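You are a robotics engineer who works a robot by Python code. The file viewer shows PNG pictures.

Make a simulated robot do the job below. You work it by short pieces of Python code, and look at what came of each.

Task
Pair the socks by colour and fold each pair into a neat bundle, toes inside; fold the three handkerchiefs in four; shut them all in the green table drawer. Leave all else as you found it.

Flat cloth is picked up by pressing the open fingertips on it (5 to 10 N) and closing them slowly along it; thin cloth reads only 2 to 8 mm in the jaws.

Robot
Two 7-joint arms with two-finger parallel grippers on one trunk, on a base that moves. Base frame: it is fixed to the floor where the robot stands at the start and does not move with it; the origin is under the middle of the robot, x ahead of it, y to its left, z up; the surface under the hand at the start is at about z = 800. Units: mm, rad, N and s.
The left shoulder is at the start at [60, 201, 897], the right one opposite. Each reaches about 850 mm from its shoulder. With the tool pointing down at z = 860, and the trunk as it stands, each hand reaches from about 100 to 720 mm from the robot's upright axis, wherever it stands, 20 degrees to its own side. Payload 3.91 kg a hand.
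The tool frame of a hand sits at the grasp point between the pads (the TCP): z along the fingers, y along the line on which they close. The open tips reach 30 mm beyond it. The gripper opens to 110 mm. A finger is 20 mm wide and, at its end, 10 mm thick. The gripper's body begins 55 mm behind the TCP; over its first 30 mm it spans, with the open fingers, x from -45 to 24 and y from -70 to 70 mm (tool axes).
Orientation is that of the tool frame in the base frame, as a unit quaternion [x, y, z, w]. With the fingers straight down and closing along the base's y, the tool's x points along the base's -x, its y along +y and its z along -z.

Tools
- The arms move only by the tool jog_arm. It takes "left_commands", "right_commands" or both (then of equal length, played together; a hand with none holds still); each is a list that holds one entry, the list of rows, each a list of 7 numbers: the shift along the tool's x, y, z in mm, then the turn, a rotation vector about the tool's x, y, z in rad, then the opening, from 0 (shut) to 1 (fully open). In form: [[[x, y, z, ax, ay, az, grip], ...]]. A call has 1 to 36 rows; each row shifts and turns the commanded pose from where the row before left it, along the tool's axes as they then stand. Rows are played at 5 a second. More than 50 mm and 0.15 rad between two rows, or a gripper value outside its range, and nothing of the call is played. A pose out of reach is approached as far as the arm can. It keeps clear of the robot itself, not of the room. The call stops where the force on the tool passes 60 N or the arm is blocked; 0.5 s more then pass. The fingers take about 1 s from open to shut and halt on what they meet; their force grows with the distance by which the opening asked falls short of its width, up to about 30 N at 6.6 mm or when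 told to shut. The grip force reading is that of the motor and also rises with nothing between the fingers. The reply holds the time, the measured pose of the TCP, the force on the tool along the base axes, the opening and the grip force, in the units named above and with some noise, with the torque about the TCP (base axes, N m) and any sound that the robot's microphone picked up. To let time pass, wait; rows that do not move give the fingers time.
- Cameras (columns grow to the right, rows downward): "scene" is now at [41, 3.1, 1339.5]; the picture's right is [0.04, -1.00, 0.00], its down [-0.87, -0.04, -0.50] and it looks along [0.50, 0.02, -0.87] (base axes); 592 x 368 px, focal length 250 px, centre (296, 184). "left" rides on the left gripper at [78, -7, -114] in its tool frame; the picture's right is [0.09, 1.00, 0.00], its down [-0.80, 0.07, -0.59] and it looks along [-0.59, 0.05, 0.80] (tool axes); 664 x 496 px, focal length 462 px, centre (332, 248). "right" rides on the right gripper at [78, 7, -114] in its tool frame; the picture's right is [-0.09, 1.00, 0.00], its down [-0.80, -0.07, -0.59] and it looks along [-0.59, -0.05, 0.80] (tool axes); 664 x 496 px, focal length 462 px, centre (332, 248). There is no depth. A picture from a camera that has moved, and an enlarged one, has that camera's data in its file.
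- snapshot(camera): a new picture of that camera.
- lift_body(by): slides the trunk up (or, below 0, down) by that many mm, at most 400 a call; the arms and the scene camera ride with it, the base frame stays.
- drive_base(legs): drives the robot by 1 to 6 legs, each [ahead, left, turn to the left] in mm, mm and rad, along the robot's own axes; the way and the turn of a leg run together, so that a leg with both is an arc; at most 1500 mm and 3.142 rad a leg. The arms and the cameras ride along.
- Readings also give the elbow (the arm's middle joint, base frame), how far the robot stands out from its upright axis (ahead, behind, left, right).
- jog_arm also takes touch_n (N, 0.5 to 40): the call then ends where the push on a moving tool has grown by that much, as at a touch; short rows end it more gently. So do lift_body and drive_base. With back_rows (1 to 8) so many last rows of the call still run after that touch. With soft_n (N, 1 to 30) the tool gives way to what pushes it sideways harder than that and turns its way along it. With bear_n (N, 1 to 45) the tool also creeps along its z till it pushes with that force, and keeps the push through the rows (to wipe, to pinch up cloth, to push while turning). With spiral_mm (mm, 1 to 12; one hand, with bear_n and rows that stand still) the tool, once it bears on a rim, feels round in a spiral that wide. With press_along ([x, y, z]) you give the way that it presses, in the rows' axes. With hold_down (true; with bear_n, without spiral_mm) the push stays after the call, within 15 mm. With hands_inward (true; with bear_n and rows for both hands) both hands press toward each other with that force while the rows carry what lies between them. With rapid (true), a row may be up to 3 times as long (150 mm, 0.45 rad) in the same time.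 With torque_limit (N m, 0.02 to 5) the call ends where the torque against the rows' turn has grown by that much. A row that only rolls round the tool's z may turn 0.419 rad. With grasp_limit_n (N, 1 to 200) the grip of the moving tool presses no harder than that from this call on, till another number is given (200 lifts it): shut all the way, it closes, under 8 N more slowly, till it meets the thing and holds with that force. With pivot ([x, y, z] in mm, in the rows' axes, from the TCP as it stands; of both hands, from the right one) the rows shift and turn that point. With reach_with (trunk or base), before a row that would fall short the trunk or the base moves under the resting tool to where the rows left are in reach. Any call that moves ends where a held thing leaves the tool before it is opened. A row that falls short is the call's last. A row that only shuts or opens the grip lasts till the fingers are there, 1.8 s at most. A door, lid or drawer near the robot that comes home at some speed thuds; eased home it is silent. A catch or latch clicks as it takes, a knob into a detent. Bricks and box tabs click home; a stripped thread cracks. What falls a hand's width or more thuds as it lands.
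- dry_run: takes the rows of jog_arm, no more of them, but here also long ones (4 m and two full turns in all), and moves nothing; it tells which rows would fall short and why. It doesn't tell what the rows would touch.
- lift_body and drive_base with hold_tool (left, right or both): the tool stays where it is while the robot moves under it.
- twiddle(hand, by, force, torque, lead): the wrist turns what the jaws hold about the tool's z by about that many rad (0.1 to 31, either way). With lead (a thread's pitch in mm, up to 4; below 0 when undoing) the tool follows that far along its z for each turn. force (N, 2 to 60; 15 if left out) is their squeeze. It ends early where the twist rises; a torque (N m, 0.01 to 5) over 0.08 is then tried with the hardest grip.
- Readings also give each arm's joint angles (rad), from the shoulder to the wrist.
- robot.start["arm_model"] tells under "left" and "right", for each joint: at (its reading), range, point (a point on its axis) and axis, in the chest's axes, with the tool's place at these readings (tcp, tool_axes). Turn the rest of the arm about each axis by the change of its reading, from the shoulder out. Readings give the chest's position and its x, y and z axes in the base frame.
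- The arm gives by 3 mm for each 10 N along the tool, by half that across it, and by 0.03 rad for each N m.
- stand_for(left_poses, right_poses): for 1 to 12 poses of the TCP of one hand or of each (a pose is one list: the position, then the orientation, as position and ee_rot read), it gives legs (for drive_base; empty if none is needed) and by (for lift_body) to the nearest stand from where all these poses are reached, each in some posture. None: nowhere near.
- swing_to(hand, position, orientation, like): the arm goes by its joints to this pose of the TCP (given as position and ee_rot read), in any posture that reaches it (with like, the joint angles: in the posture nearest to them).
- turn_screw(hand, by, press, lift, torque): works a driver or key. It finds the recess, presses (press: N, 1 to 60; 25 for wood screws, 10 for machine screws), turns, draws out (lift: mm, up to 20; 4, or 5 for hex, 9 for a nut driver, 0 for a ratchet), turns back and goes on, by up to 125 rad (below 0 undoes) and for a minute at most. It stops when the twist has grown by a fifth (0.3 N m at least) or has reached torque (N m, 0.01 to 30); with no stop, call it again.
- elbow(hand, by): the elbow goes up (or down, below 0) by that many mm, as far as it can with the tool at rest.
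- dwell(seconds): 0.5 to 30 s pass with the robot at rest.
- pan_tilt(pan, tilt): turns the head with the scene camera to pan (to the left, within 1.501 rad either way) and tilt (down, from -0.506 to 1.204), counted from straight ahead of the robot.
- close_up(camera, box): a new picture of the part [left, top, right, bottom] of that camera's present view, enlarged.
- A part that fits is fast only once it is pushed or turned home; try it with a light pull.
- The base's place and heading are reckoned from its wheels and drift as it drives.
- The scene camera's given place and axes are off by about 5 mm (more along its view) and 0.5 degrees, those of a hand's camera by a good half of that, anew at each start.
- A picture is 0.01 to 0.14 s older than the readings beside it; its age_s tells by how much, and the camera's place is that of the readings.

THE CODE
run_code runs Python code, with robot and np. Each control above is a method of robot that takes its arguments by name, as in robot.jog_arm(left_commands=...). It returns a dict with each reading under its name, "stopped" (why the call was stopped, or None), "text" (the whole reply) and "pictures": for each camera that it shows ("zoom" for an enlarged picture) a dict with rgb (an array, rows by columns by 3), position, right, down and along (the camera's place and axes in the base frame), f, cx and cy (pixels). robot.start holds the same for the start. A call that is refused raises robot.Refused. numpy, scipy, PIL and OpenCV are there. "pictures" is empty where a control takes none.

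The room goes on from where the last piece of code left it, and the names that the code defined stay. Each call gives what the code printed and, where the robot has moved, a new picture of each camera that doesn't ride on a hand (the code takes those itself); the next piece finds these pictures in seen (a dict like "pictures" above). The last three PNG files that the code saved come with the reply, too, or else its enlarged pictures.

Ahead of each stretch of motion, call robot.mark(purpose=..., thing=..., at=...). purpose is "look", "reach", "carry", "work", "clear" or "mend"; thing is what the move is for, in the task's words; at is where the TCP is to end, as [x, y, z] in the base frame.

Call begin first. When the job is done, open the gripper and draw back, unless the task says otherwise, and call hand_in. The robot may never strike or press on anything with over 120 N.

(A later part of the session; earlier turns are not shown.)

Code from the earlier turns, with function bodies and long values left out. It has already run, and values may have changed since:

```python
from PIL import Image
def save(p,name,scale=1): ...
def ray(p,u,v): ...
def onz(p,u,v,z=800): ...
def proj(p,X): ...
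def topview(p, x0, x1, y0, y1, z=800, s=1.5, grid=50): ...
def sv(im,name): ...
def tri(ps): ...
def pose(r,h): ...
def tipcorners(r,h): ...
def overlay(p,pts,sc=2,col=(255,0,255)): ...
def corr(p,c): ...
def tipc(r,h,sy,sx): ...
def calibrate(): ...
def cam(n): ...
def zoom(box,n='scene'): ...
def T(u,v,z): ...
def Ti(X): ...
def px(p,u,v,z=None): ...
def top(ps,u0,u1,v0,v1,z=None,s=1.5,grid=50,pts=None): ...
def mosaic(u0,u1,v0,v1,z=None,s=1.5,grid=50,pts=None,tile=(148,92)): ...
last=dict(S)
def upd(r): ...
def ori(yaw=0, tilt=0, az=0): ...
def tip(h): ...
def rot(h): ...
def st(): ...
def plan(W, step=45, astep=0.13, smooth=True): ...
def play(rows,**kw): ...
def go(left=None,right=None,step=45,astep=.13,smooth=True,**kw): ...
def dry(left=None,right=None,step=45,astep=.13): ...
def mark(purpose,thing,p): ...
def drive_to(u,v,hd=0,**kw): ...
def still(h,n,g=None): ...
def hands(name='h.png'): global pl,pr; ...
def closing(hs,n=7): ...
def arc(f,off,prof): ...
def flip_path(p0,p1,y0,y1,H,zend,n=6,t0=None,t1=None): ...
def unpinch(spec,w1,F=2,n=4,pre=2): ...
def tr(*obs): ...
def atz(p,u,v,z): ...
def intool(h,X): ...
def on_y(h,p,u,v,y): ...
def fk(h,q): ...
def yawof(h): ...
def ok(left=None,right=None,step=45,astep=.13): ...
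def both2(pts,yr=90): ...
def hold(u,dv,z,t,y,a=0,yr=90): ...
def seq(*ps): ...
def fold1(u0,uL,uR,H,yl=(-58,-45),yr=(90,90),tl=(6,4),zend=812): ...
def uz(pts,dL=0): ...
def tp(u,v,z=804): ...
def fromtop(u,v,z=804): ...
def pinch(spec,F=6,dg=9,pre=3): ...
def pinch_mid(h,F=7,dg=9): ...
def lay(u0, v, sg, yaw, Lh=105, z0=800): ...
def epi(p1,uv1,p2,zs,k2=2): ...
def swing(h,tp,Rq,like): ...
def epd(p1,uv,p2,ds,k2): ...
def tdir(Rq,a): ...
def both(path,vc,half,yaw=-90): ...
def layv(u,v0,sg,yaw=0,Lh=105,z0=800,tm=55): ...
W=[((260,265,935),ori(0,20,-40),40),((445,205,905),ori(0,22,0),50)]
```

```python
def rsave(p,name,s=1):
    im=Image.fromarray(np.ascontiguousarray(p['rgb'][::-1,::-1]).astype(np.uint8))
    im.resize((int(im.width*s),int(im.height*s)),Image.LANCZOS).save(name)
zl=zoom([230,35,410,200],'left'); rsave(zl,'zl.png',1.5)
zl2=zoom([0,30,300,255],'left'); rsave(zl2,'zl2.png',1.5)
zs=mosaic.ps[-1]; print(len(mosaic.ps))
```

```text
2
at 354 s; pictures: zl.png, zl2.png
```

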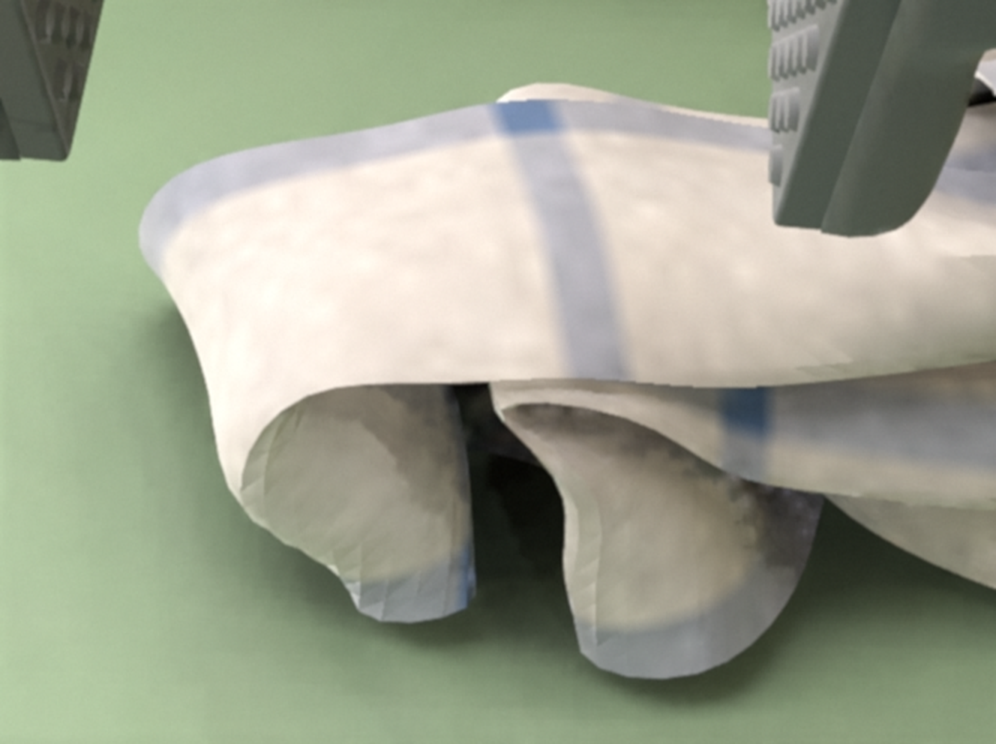

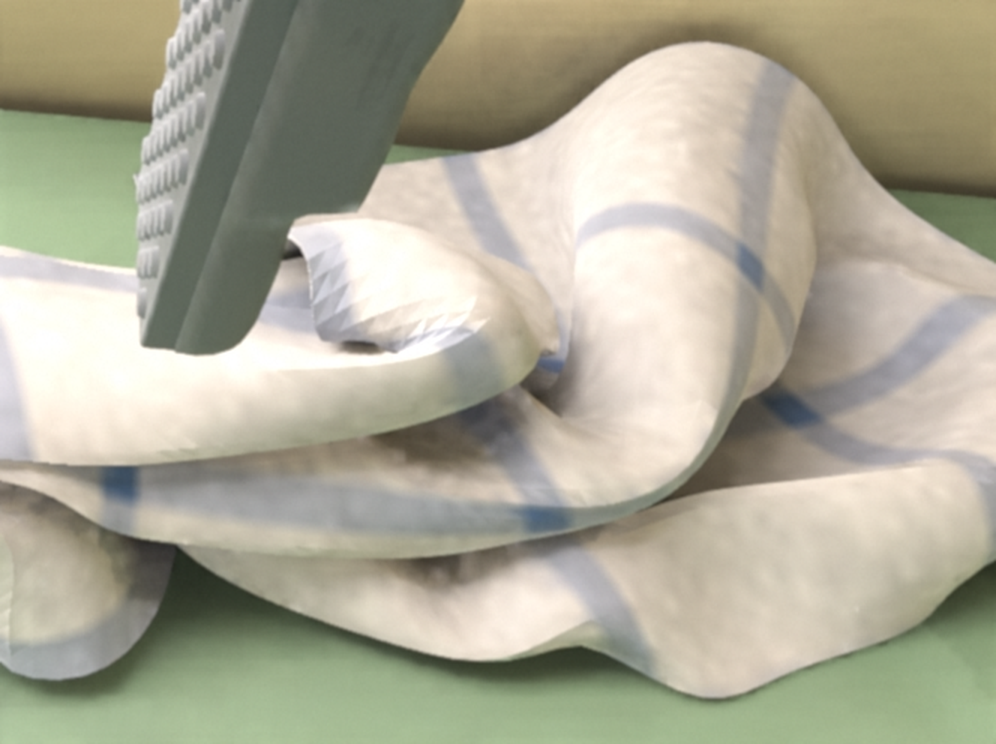

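```python
sc=mosaic.ps[1]
def rz(p,x,y,s=1.5): return (p,664-x/s,496-y/s)
def m2(x,y): return fromtop(630-y/2.8,300-x/2.8,803)
print('cross',tr(rz(zl,528,117),m2(243,188)))
print('leftend hem',tr(rz(zl,140,235),m2(133,255)))
print('stripe near',tr(rz(zl,598,378),m2(272,310)))
print('near mouth',tr(rz(zl,243,490),m2(183,360)))
print('tongue1',tr(rz(zl,465,600),m2(272,432)))
print('tongue2',tr(rz(zl,660,678),m2(332,450)))
print('cross2',tr(rz(zl,745,412),m2(335,322)))
print('curl',tr(rz(zl2,292,232),m2(385,143)),tr(rz(zl2,320,338),m2(418,217)))
```

```text
cross (array([522.5, 199.2, 836. ]), [array([ 0.3, -1.9]), array([ 0. , -0.4])])
leftend hem (array([518.7, 245.9, 817.5]), [array([-7. ,  9.2]), array([-1.2,  2.1])])
stripe near (array([482.7, 189.8, 834.7]), [array([ 1. , -2.3]), array([ 0.1, -0.4])])
near mouth (array([473.7, 225. , 825.6]), [array([-8.4,  8.2]), array([-1.4,  1.6])])
tongue1 (array([477.6, 202.8, 802.3]), [array([ 3.7, -4.8]), array([ 0.6, -0.9])])
tongue2 (array([469. , 180.8, 804.1]), [array([ 2.5, -3.9]), array([ 0.4, -0.7])])
cross2 (array([490.3, 172.5, 824. ]), [array([-0.4,  1. ]), array([-0.1,  0.2])])
curl (array([521.2, 146.6, 849.5]), [array([ 0.1, -3.1]), array([-0.1, -0.9])]) (array([514.5, 140.5, 834.3]), [array([ 0.1, -1. ]), array([ 0. , -0.3])])
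at 354 s; pictures: none, as the robot has not moved
```

```python
W=[((492,232,858),ori(0,22,0),44),((512,233,808),None,44,3)]
if ok(left=W):
    mark('reach','white handkerchief',W[-1][0]); go(left=W,touch_n=8); st(); 
    pl=cam('left'); rsave(pl,'h.png')
```

```text
left tip [512.  233.1 809.5] z [ 0.37 -0.   -0.93] w 43.7 gf 0.0 F [-0.6  0.4  3.1] elb [ 134.  134. 1097.] q [-0.15  1.24 -0.94  0.68  0.69  0.99 -0.38]
right tip [ 289.5 -349.   950.6] z [-0. -0. -1.] w 29.0 gf 0.1 F [ 0.5  0.3 -0.5] elb [ -14. -315. 1264.] q [-0.28  0.55 -0.48  1.28 -0.11  1.32  0.67]
t 359.7 stopped None out [760.0, 290.0, 350.0, 340.0] base [-244.  -61.    0.] chest z 976.3
at 360 s; pictures: scene, h.png
```

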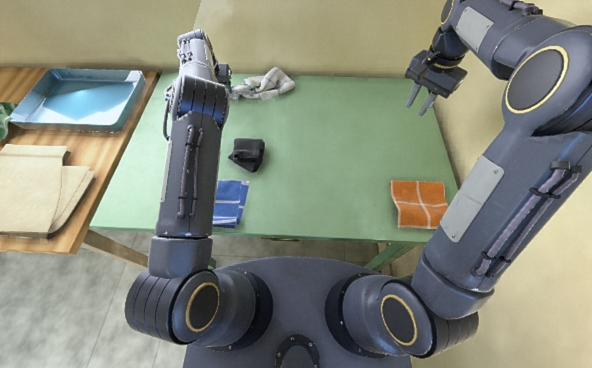

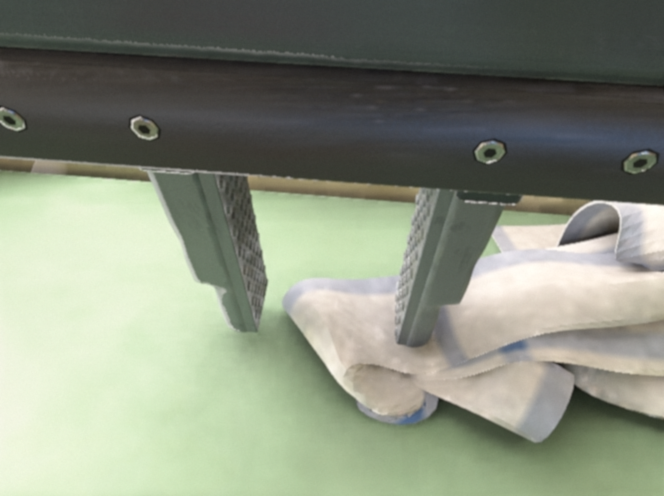

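```python
go(left=[((512,231,811),None,18,3),(None,None,0,2),(None,None,0,1)]); print(last['left_grip_width'],last['left_gripper_force'] if 'left_gripper_force' in last else '')
L=[((500,205,900),ori(0,22,0),None),((420,90,1080),ori(0,26,-20),None),((310,-30,1190),ori(0,28,-45),None)]
Rr=[((295,-330,955),ori(-55,15,70),None),((305,-280,965),ori(-80,45,85),35),((310,-215,975),ori(-95,72,85),40)]
if last['left_grip_width']>1.2 and ok(left=L,right=Rr):
    mark('carry','white handkerchief',L[-1][0]); go(left=L,right=Rr,step=40); st(); hands('h.png')
    z2=zoom([220,0,380,150]); save(z2,'z2.png',1.5)
```

```text
4.7 24.4
left tip [ 310.4  -33.7 1187.2] z [ 0.33 -0.33 -0.89] w 2.3 gf 29.9 F [0.  0.  0.1] elb [ -59.   64. 1281.] q [-0.96  0.7  -1.13  0.81  0.6   1.57  0.13]
right tip [ 310.4 -215.6  974.6] z [ 0.09  0.95 -0.31] w 40.0 gf 0.1 F [-1.  -2.1 -2.5] elb [  27. -385. 1210.] q [ 0.17  0.68 -0.19  1.34  1.    1.5   1.01]
t 365.0 stopped None out [600.0, 290.0, 300.0, 430.0] base [-244.  -61.    0.] chest z 976.4
at 366 s; pictures: scene, h.png, z2.png
```

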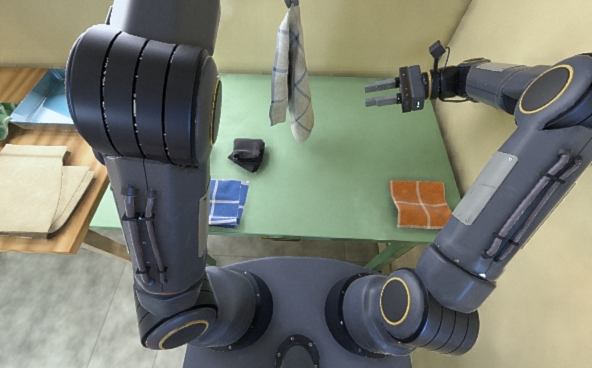

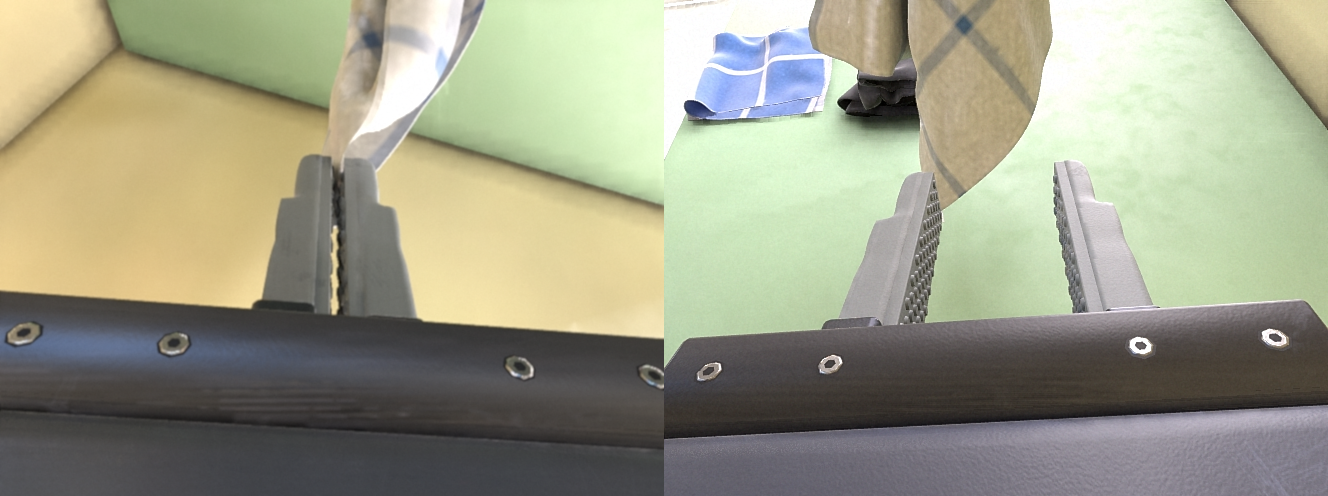

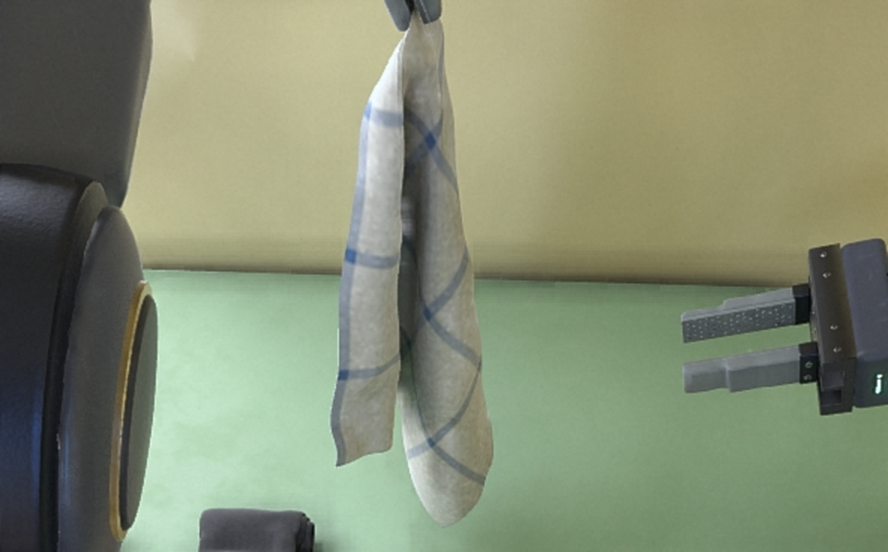

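```python
z2=zoom([255,60,335,150]); save(z2,'z2.png',1.5)
zr=zoom([120,0,420,225],'right'); save(zr,'zr.png',1.3)
zl=zoom([280,0,520,200],'left'); save(zl,'zl.png',1.2)
```

```text
at 369 s; pictures: z2.png, zr.png, zl.png
```

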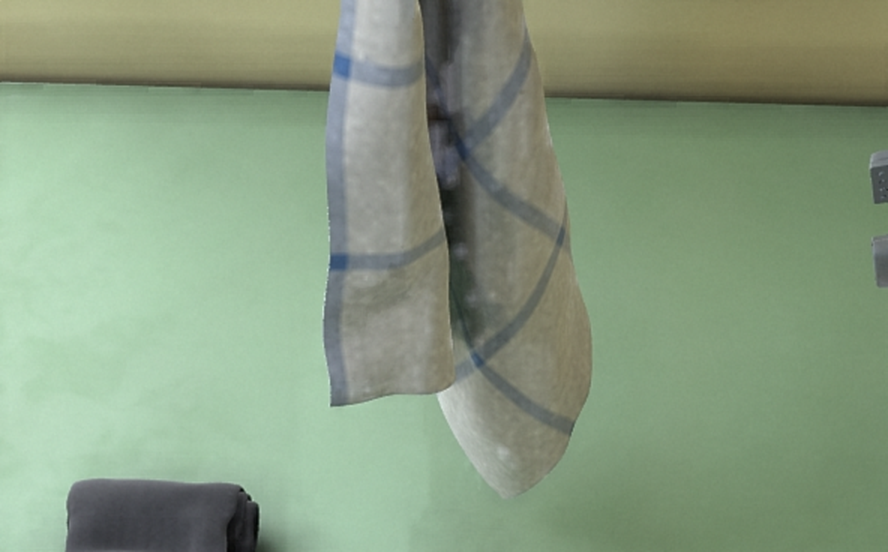

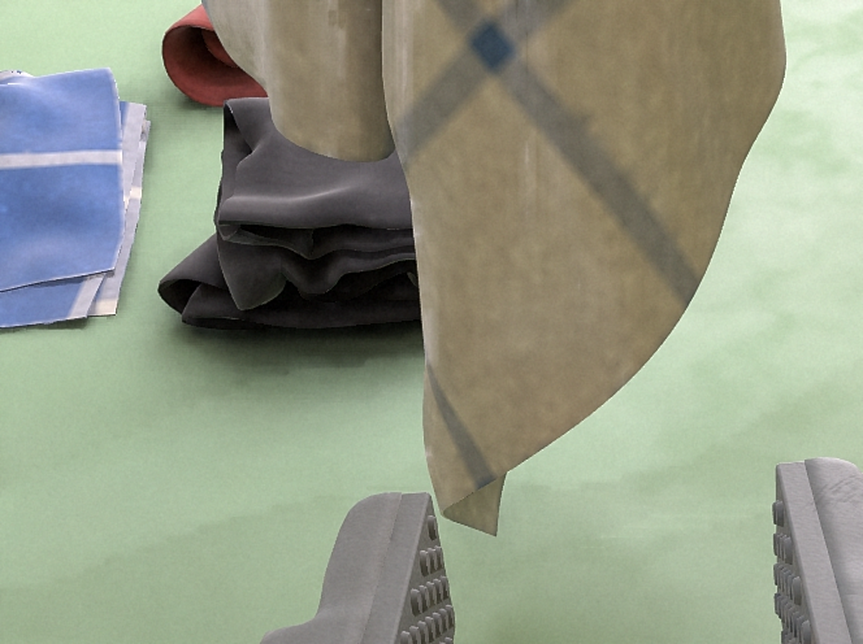

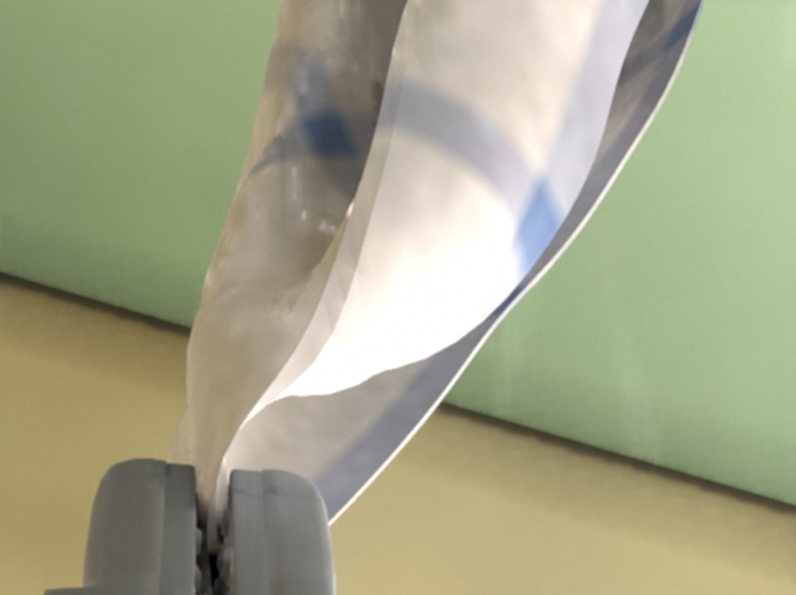

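```python
for zz in (950,930,910): print(px(z2,332/1.5,406/1.5,zz).round(),px(z2,450/1.5,388/1.5,zz).round())
L=[((310,-30,1188),ori(75,26,-40),None),((310,-30,1188),ori(150,26,-35),None)]
if ok(left=L):
    mark('work','white handkerchief',L[-1][0]); go(left=L,astep=.14); st(); hands('h.png')
    z2=zoom([255,50,365,150]); save(z2,'z2.png',1.5)
```

```text
[224.   8. 950.] [235. -40. 950.]
[242.  11. 930.] [254. -39. 930.]
[261.  13. 910.] [273. -39. 910.]
left tip [ 310.4  -29.7 1187.8] z [ 0.36 -0.25 -0.9 ] w 2.2 gf 29.9 F [-0.1 -0.2  0. ] elb [ -58.   16. 1264.] q [-1.05  0.84 -1.51  0.82  0.85  1.65  2.64]
right tip [ 309.9 -215.6  974.7] z [ 0.08  0.95 -0.31] w 40.0 gf 0.0 F [-0.8 -2.  -2.8] elb [  27. -384. 1210.] q [ 0.17  0.68 -0.19  1.34  1.    1.5   1.01]
t 375.8 stopped None out [600.0, 290.0, 300.0, 430.0] base [-244.  -61.    0.] chest z 976.2
at 376 s; pictures: scene, h.png, z2.png
```

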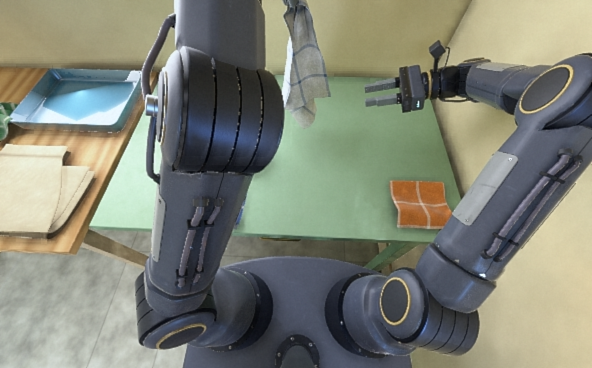

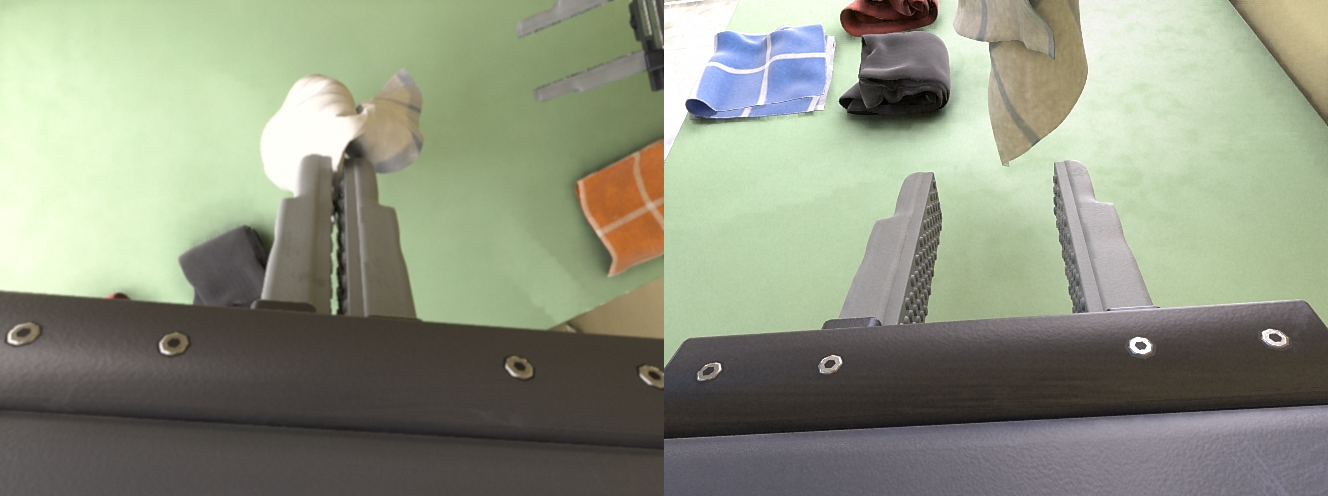

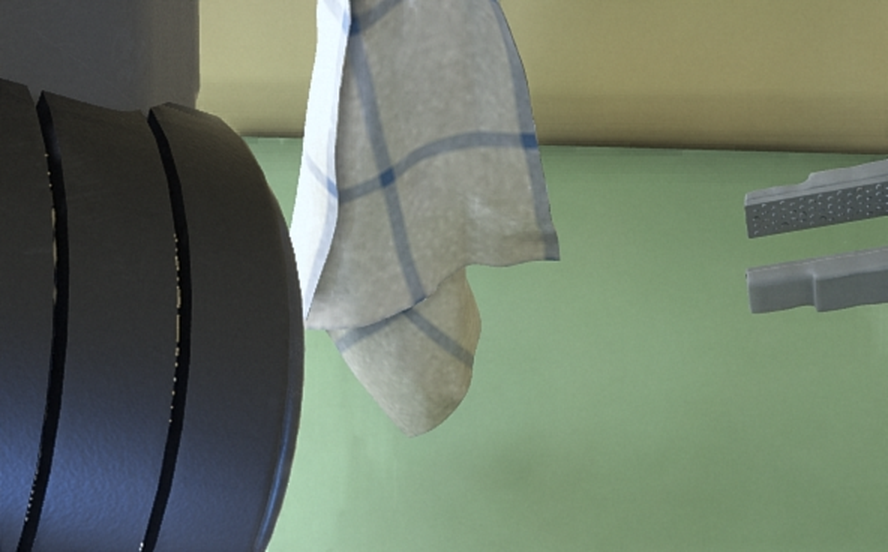

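```python
z2=zoom([280,50,350,120]); save(z2,'z2.png',1.5)
zr=zoom([270,0,450,135],'right'); save(zr,'zr.png',1.3)
zl=zoom([330,50,460,190],'left'); save(zl,'zl.png',1.2)
```

```text
at 378 s; pictures: z2.png, zr.png, zl.png
```

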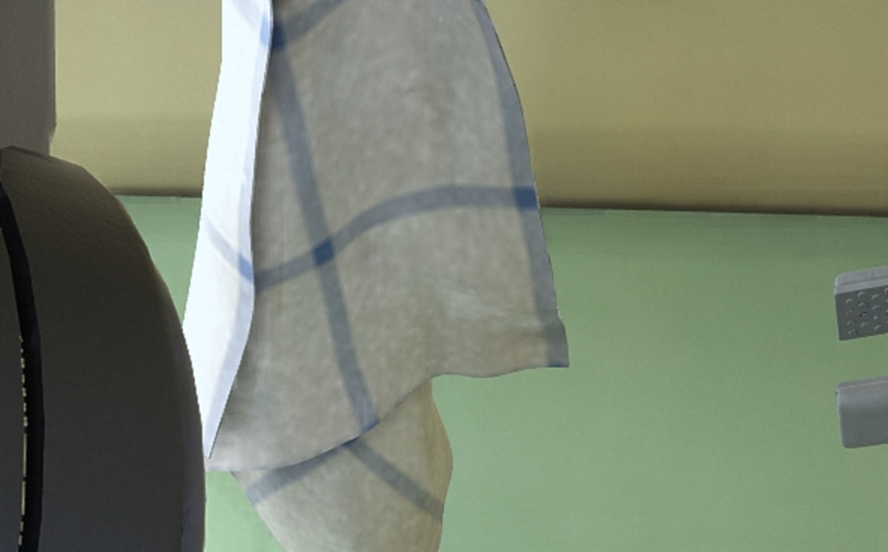

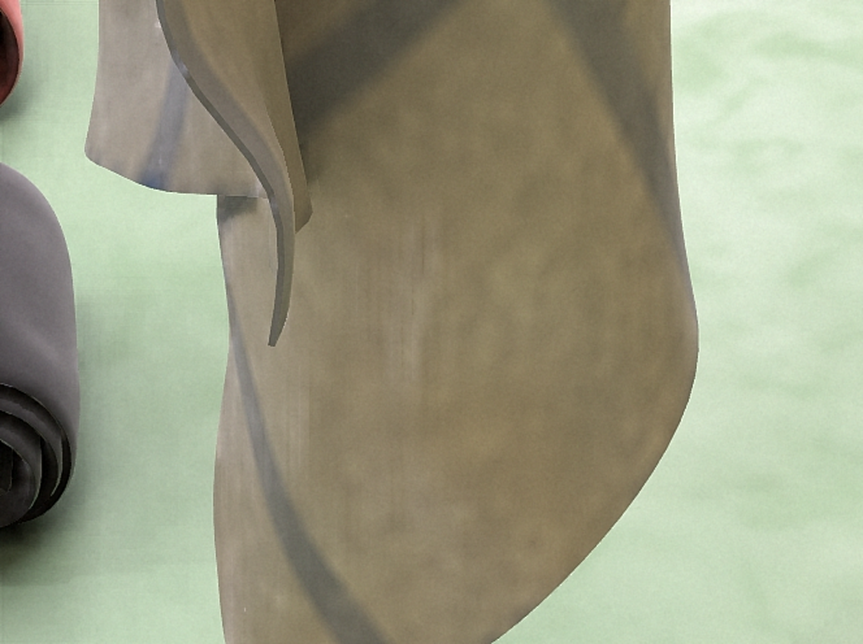

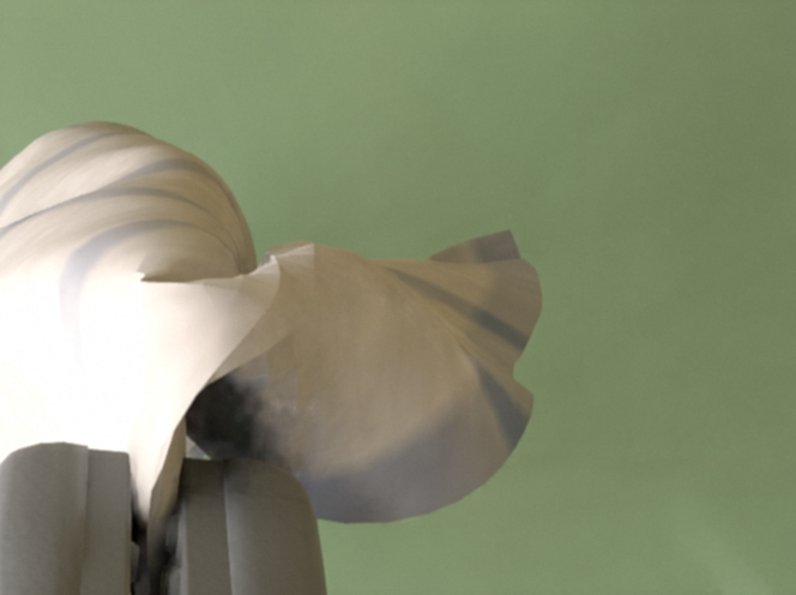

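```python
print(tr((z2,568/1.5,366/1.5),(zr,272/1.3,346/1.3)))
z3=zoom([280,50,350,135]); pr=cam('right'); save(z3,'z3.png',1.2); save(pr,'pr.png')
```

```text
(array([ 317.5, -129.1,  964.9]), [array([0.2, 0.4]), array([ 0.9, -1.5])])
at 378 s; pictures: z3.png, pr.png
```

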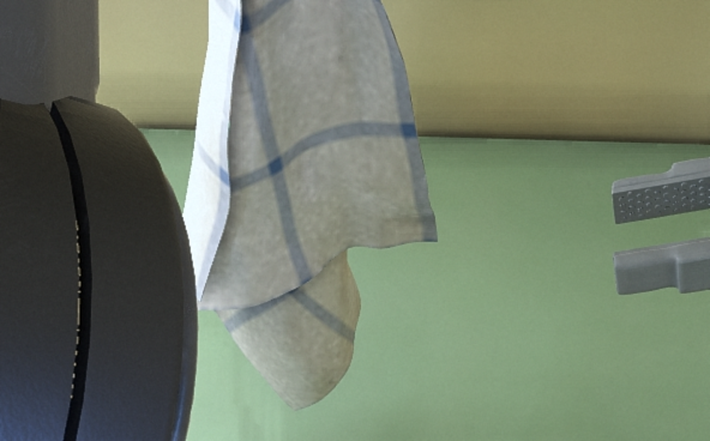

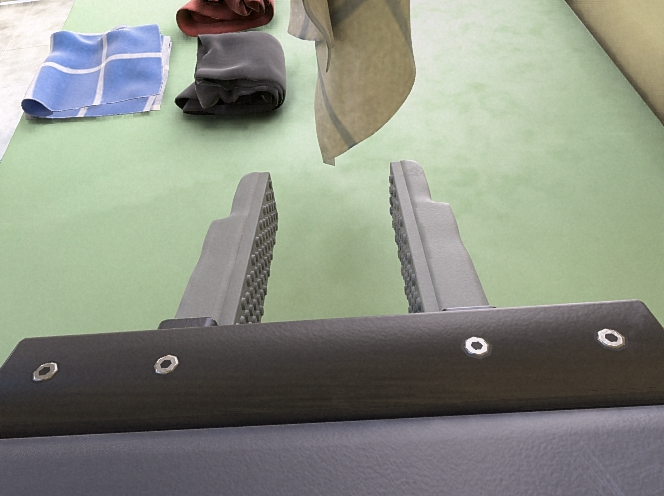

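```python
Rq=ori(-95,76,85); g=np.array([319.5,-113.5,972]); zt=tdir(Rq,[0,0,1])
W=[(g-zt*40,Rq,34),(g,Rq,34,3)]
if ok(right=W):
    mark('reach','white handkerchief',g); go(right=W); st(); hands('h.png')
    zr=zoom([220,60,440,260],'right'); save(zr,'zr.png',1.2)
    z2=zoom([295,60,365,120]); save(z2,'z2.png',1.5)
```

```text
left tip [ 310.6  -29.6 1188.1] z [ 0.36 -0.25 -0.9 ] w 2.2 gf 30.2 F [ 0.  -0.1  0.1] elb [ -58.   17. 1264.] q [-1.05  0.84 -1.51  0.81  0.85  1.65  2.64]
right tip [ 319.5 -113.1  972.2] z [ 0.08  0.97 -0.24] w 34.0 gf 0.0 F [-0.9 -1.9 -3.1] elb [  43. -358. 1208.] q [ 0.05  0.74 -0.1   1.43  1.11  1.31  0.99]
t 379.8 stopped None out [610.0, 290.0, 300.0, 360.0] base [-244.  -61.    0.] chest z 976.2
at 380 s; pictures: scene, h.png, zr.png, z2.png
```

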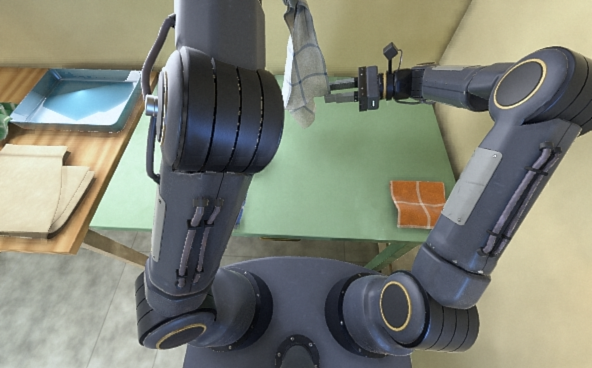

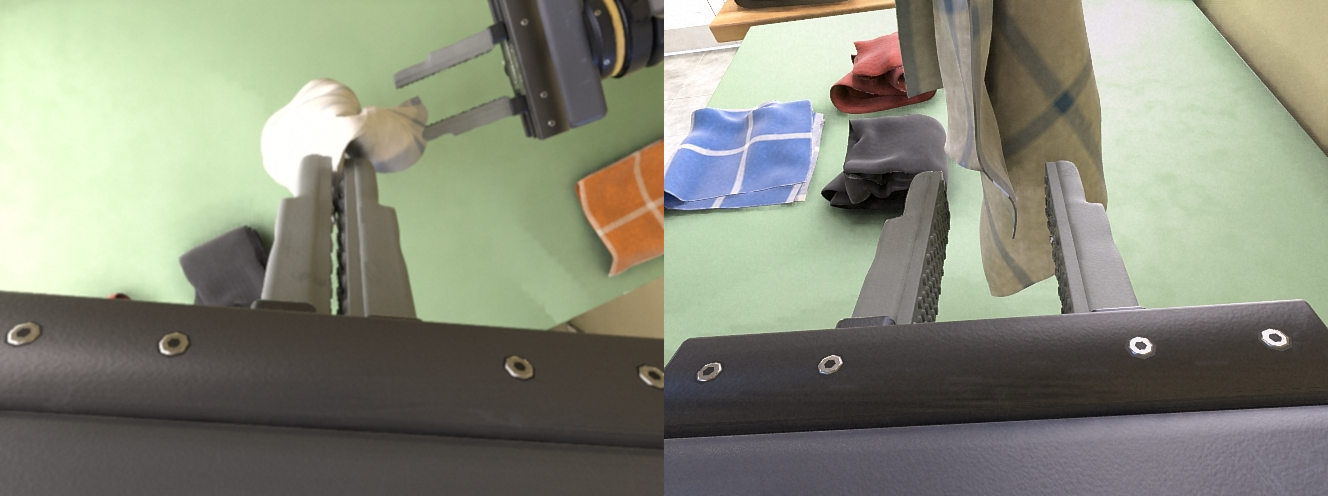

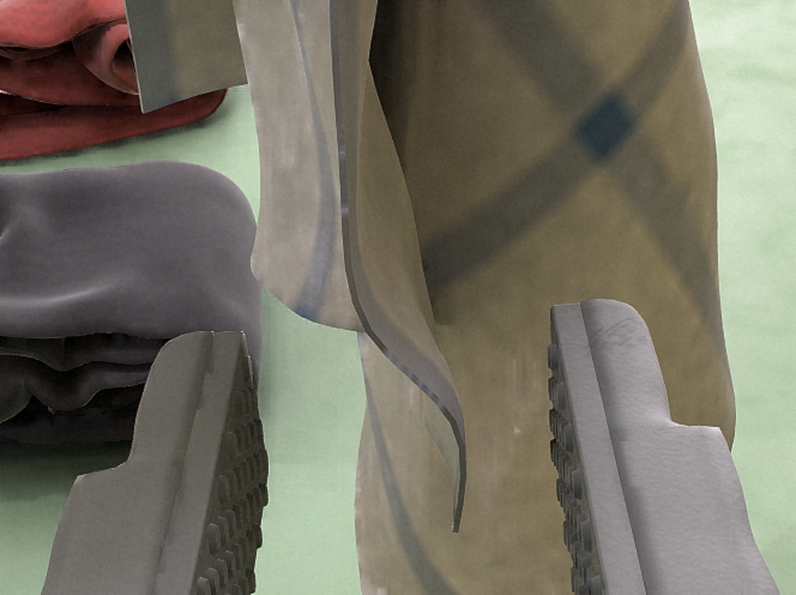

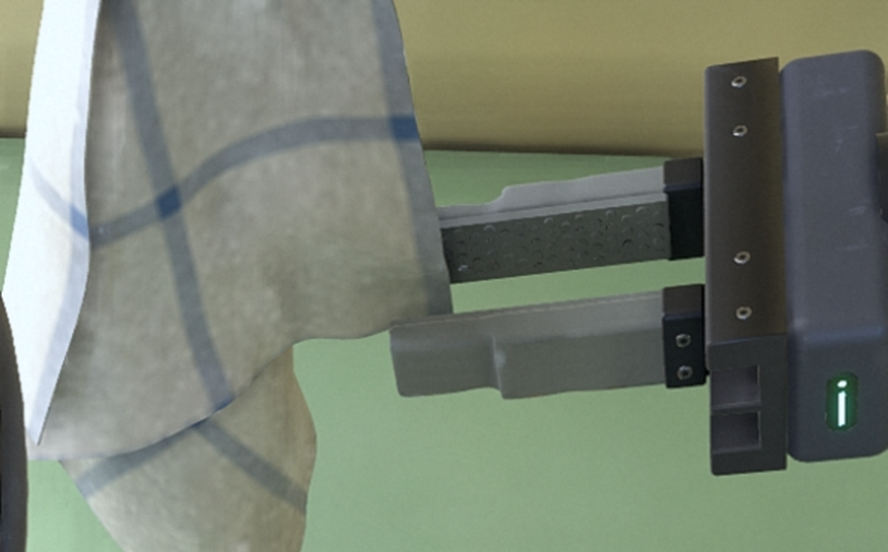

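```python
go(right=[(None,None,16,2),(None,None,0,2),(None,None,0,1)]); print(last['right_grip_width'])
L=[((300,15,1115),ori(122,40,-65),None),((290,-72,1015),ori(95,70,-85),None)]
Rr=[((300,-190,1085),ori(-92,25,50),None),((285,-185,1195),ori(-90,28,-60),None)]
if last['right_grip_width']>1.0 and ok(left=L,right=Rr):
    mark('work','white handkerchief',Rr[-1][0]); go(left=L,right=Rr); st(); hands('h.png')
    z2=zoom([260,0,420,160]); save(z2,'z2.png',1.5)
```

```text
1.8
left tip [ 289.9  -73.5 1015.2] z [ 0.09 -0.94 -0.34] w 2.2 gf 30.1 F [-0.4  0.2 -0.4] elb [   4.   93. 1254.] q [-0.65  0.77 -0.89  1.54  1.48  1.49  1.03]
right tip [ 284.8 -185.8 1194.5] z [ 0.23 -0.41 -0.88] w 1.8 gf 30.2 F [ 0.2  0.1 -0.5] elb [ -38. -191. 1274.] q [-0.86  0.72 -0.62  0.65 -0.44  1.87  1.75]
t 385.9 stopped None out [580.0, 290.0, 300.0, 300.0] base [-244.  -61.    0.] chest z 976.3
at 386 s; pictures: scene, h.png, z2.png
```

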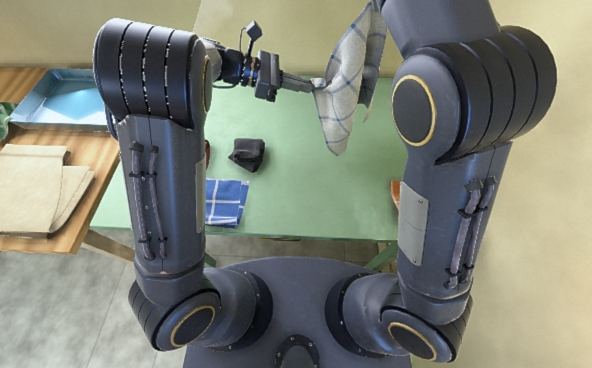

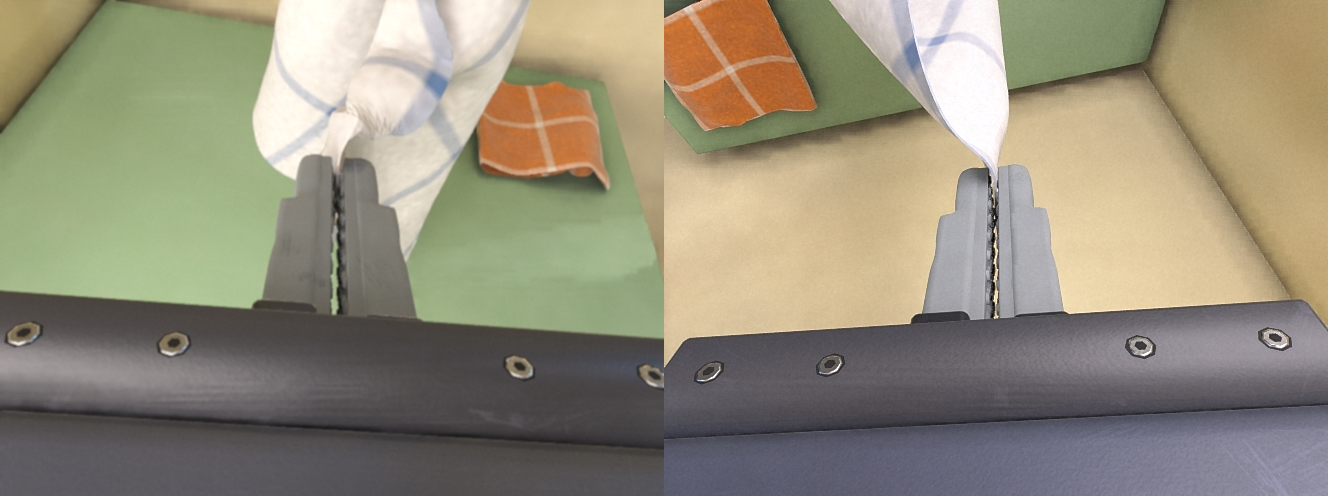

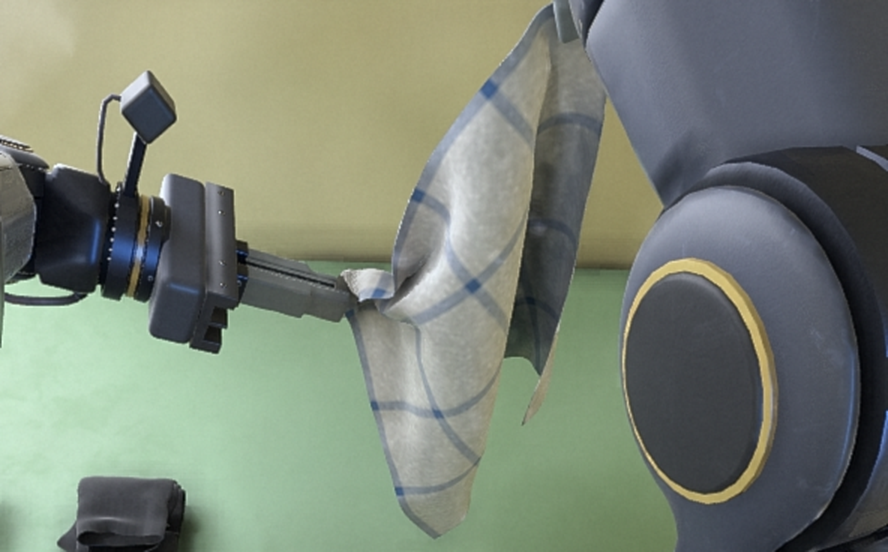

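```python
L=[((290,-85,1005),None,20,2),((290,-60,985),None,34,2),((290,-55,960),ori(95,74,-85),40,2)]
if ok(left=L):
    mark('reach','white handkerchief',L[-1][0]); go(left=L); st(); hands('h.png')
    z2=zoom([280,0,420,160]); save(z2,'z2.png',1.5)
```

```text
left tip [290.3 -54.1 959.5] z [ 0.09 -0.96 -0.28] w 39.6 gf 0.1 F [-0.5  0.2 -0.4] elb [  40.   98. 1228.] q [-0.52  0.86 -0.84  1.6   1.54  1.54  0.85]
right tip [ 285.4 -185.3 1194.9] z [ 0.23 -0.41 -0.88] w 1.8 gf 30.0 F [ 0.1  0.2 -0.5] elb [ -37. -189. 1273.] q [-0.86  0.72 -0.62  0.64 -0.44  1.88  1.75]
t 389.7 stopped None out [580.0, 290.0, 300.0, 300.0] base [-244.  -61.    0.] chest z 976.0
at 390 s; pictures: scene, h.png, z2.png
```

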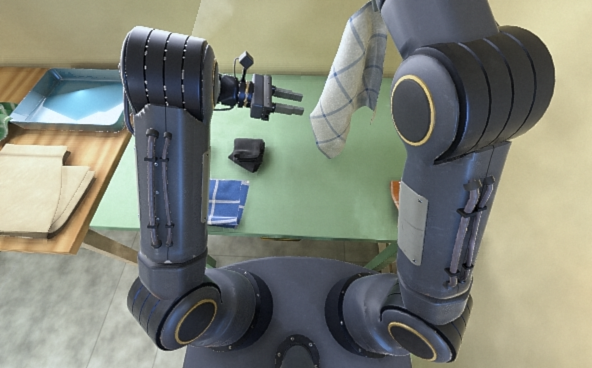

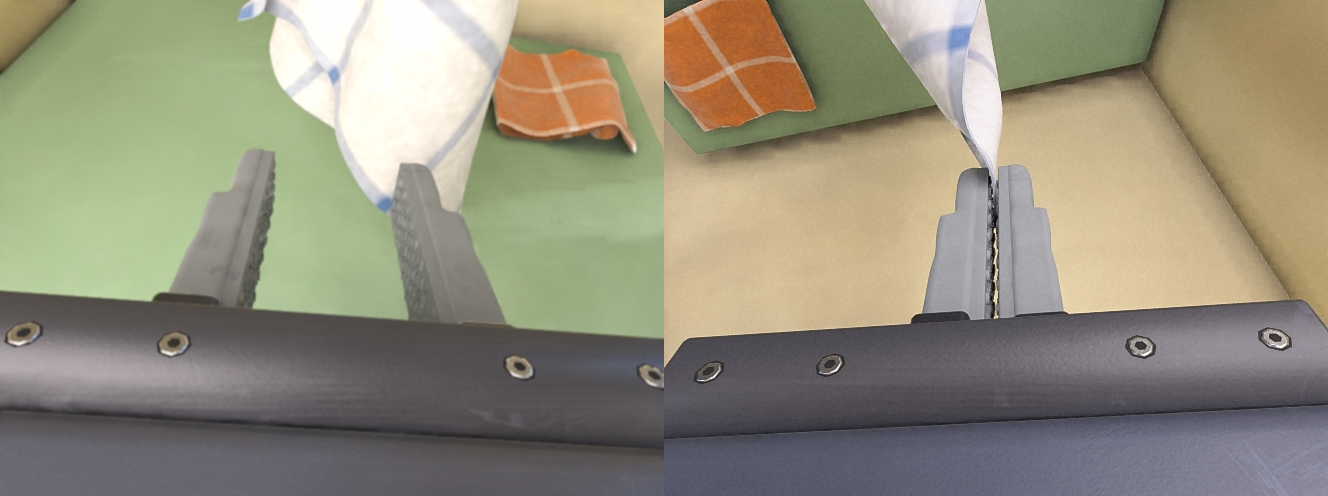

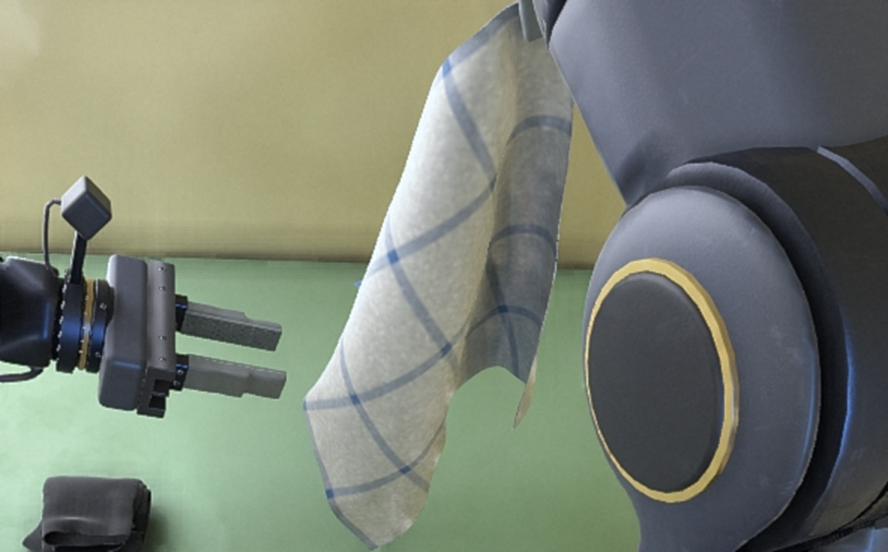

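```python
z2=zoom([290,50,390,160]); save(z2,'z2.png',1.5); pl=cam('left'); save(pl,'pl.png'); zl=zoom([200,0,400,150],'left'); save(zl,'zl.png',1.2)
```

```text
at 393 s; pictures: z2.png, pl.png, zl.png
```

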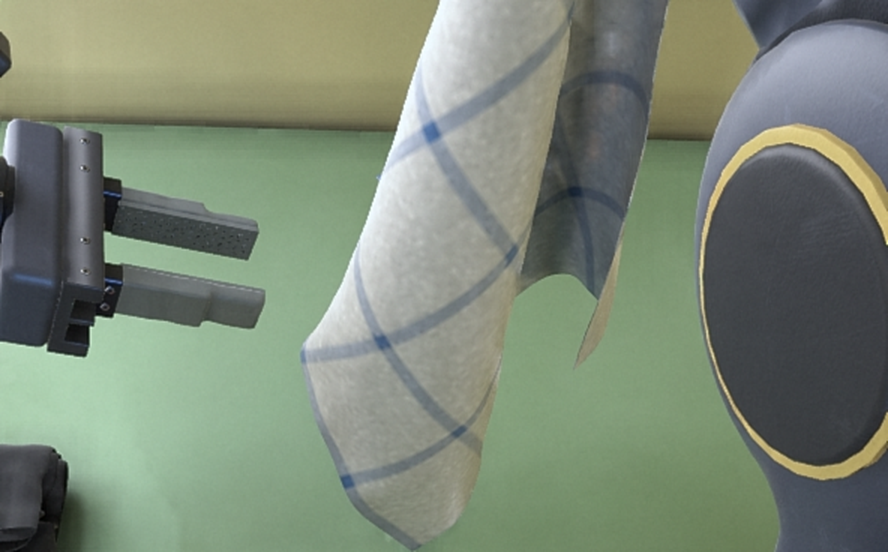

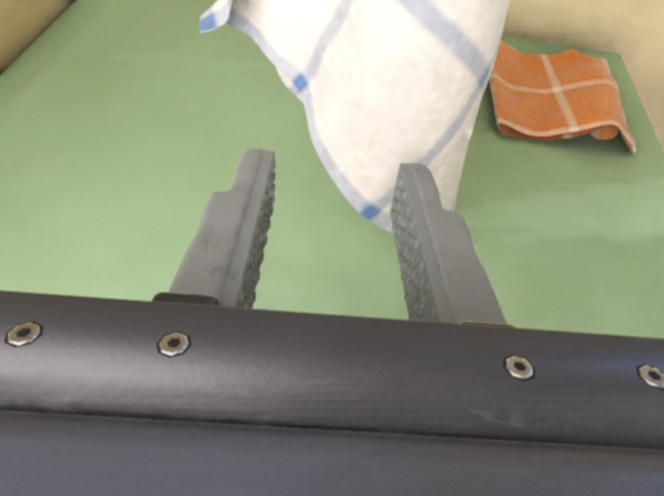

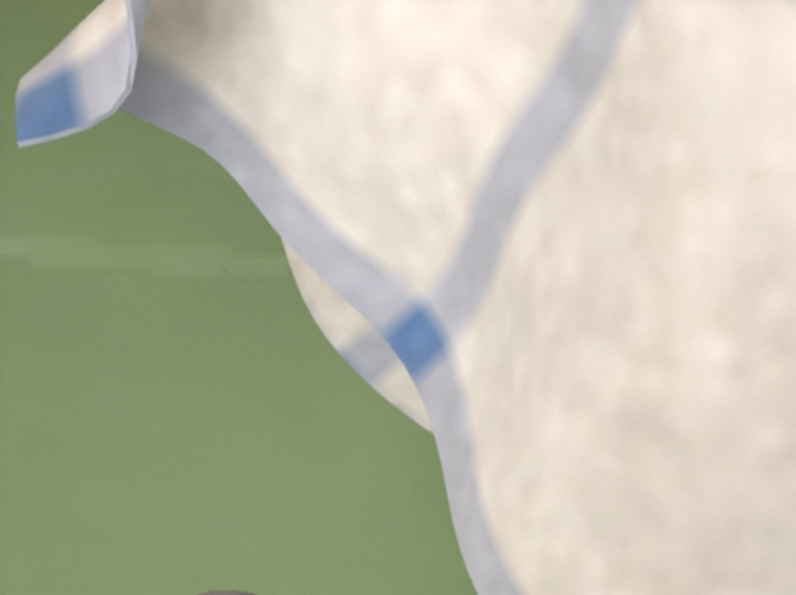

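```python
L=[((290,-30,965),ori(95,74,-85),40,4)]
Rr=[((285,-190,1172),ori(-35,28,-5),None,9)]
if ok(left=L,right=Rr):
    mark('reach','white handkerchief',L[-1][0]); go(left=L,right=Rr); st(); hands('h.png')
    z2=zoom([280,40,400,170]); save(z2,'z2.png',1.5)
```

```text
left tip [290.3 -30.5 965.1] z [ 0.09 -0.96 -0.28] w 39.6 gf 0.0 F [-0.4  0.1 -0.4] elb [  41.  113. 1228.] q [-0.48  0.84 -0.84  1.58  1.51  1.59  0.85]
right tip [ 285.2 -190.2 1171.9] z [ 0.47 -0.04 -0.88] w 1.8 gf 30.0 F [ 0.5  0.2 -0.7] elb [-109. -292. 1304.] q [-0.83  0.34 -0.43  1.16 -0.41  1.38  0.98]
t 395.8 stopped None out [580.0, 290.0, 300.0, 300.0] base [-244.  -61.    0.] chest z 976.0
at 396 s; pictures: scene, h.png, z2.png
```

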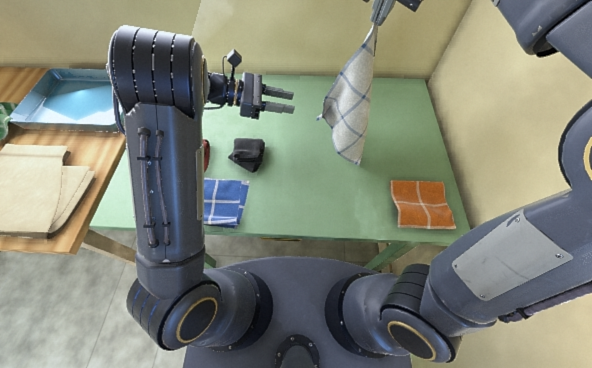

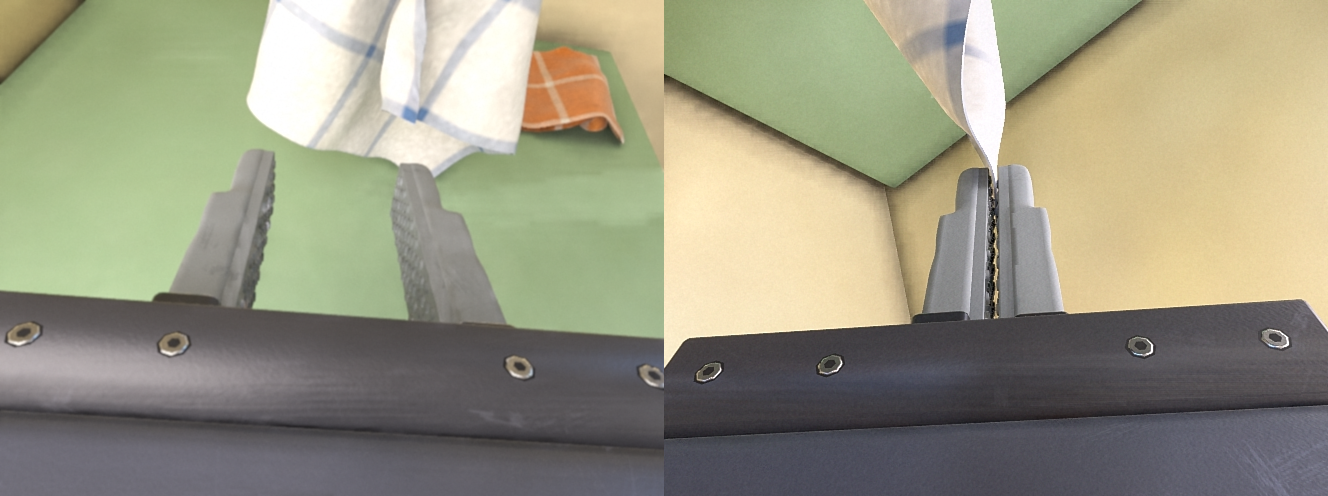

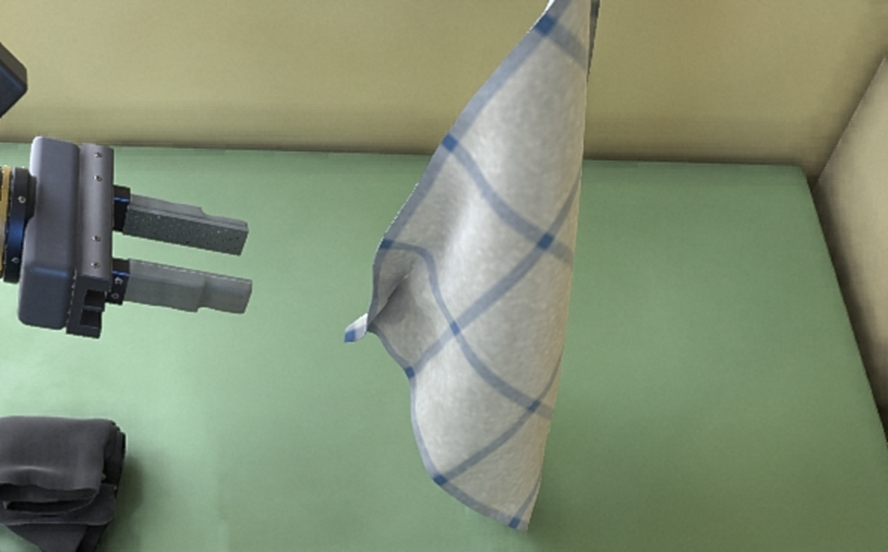

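```python
z2=zoom([305,85,355,135]); save(z2,'z2.png',1.5); zl=zoom([330,20,490,150],'left'); save(zl,'zl.png',1.3)
```

```text
at 399 s; pictures: z2.png, zl.png
```

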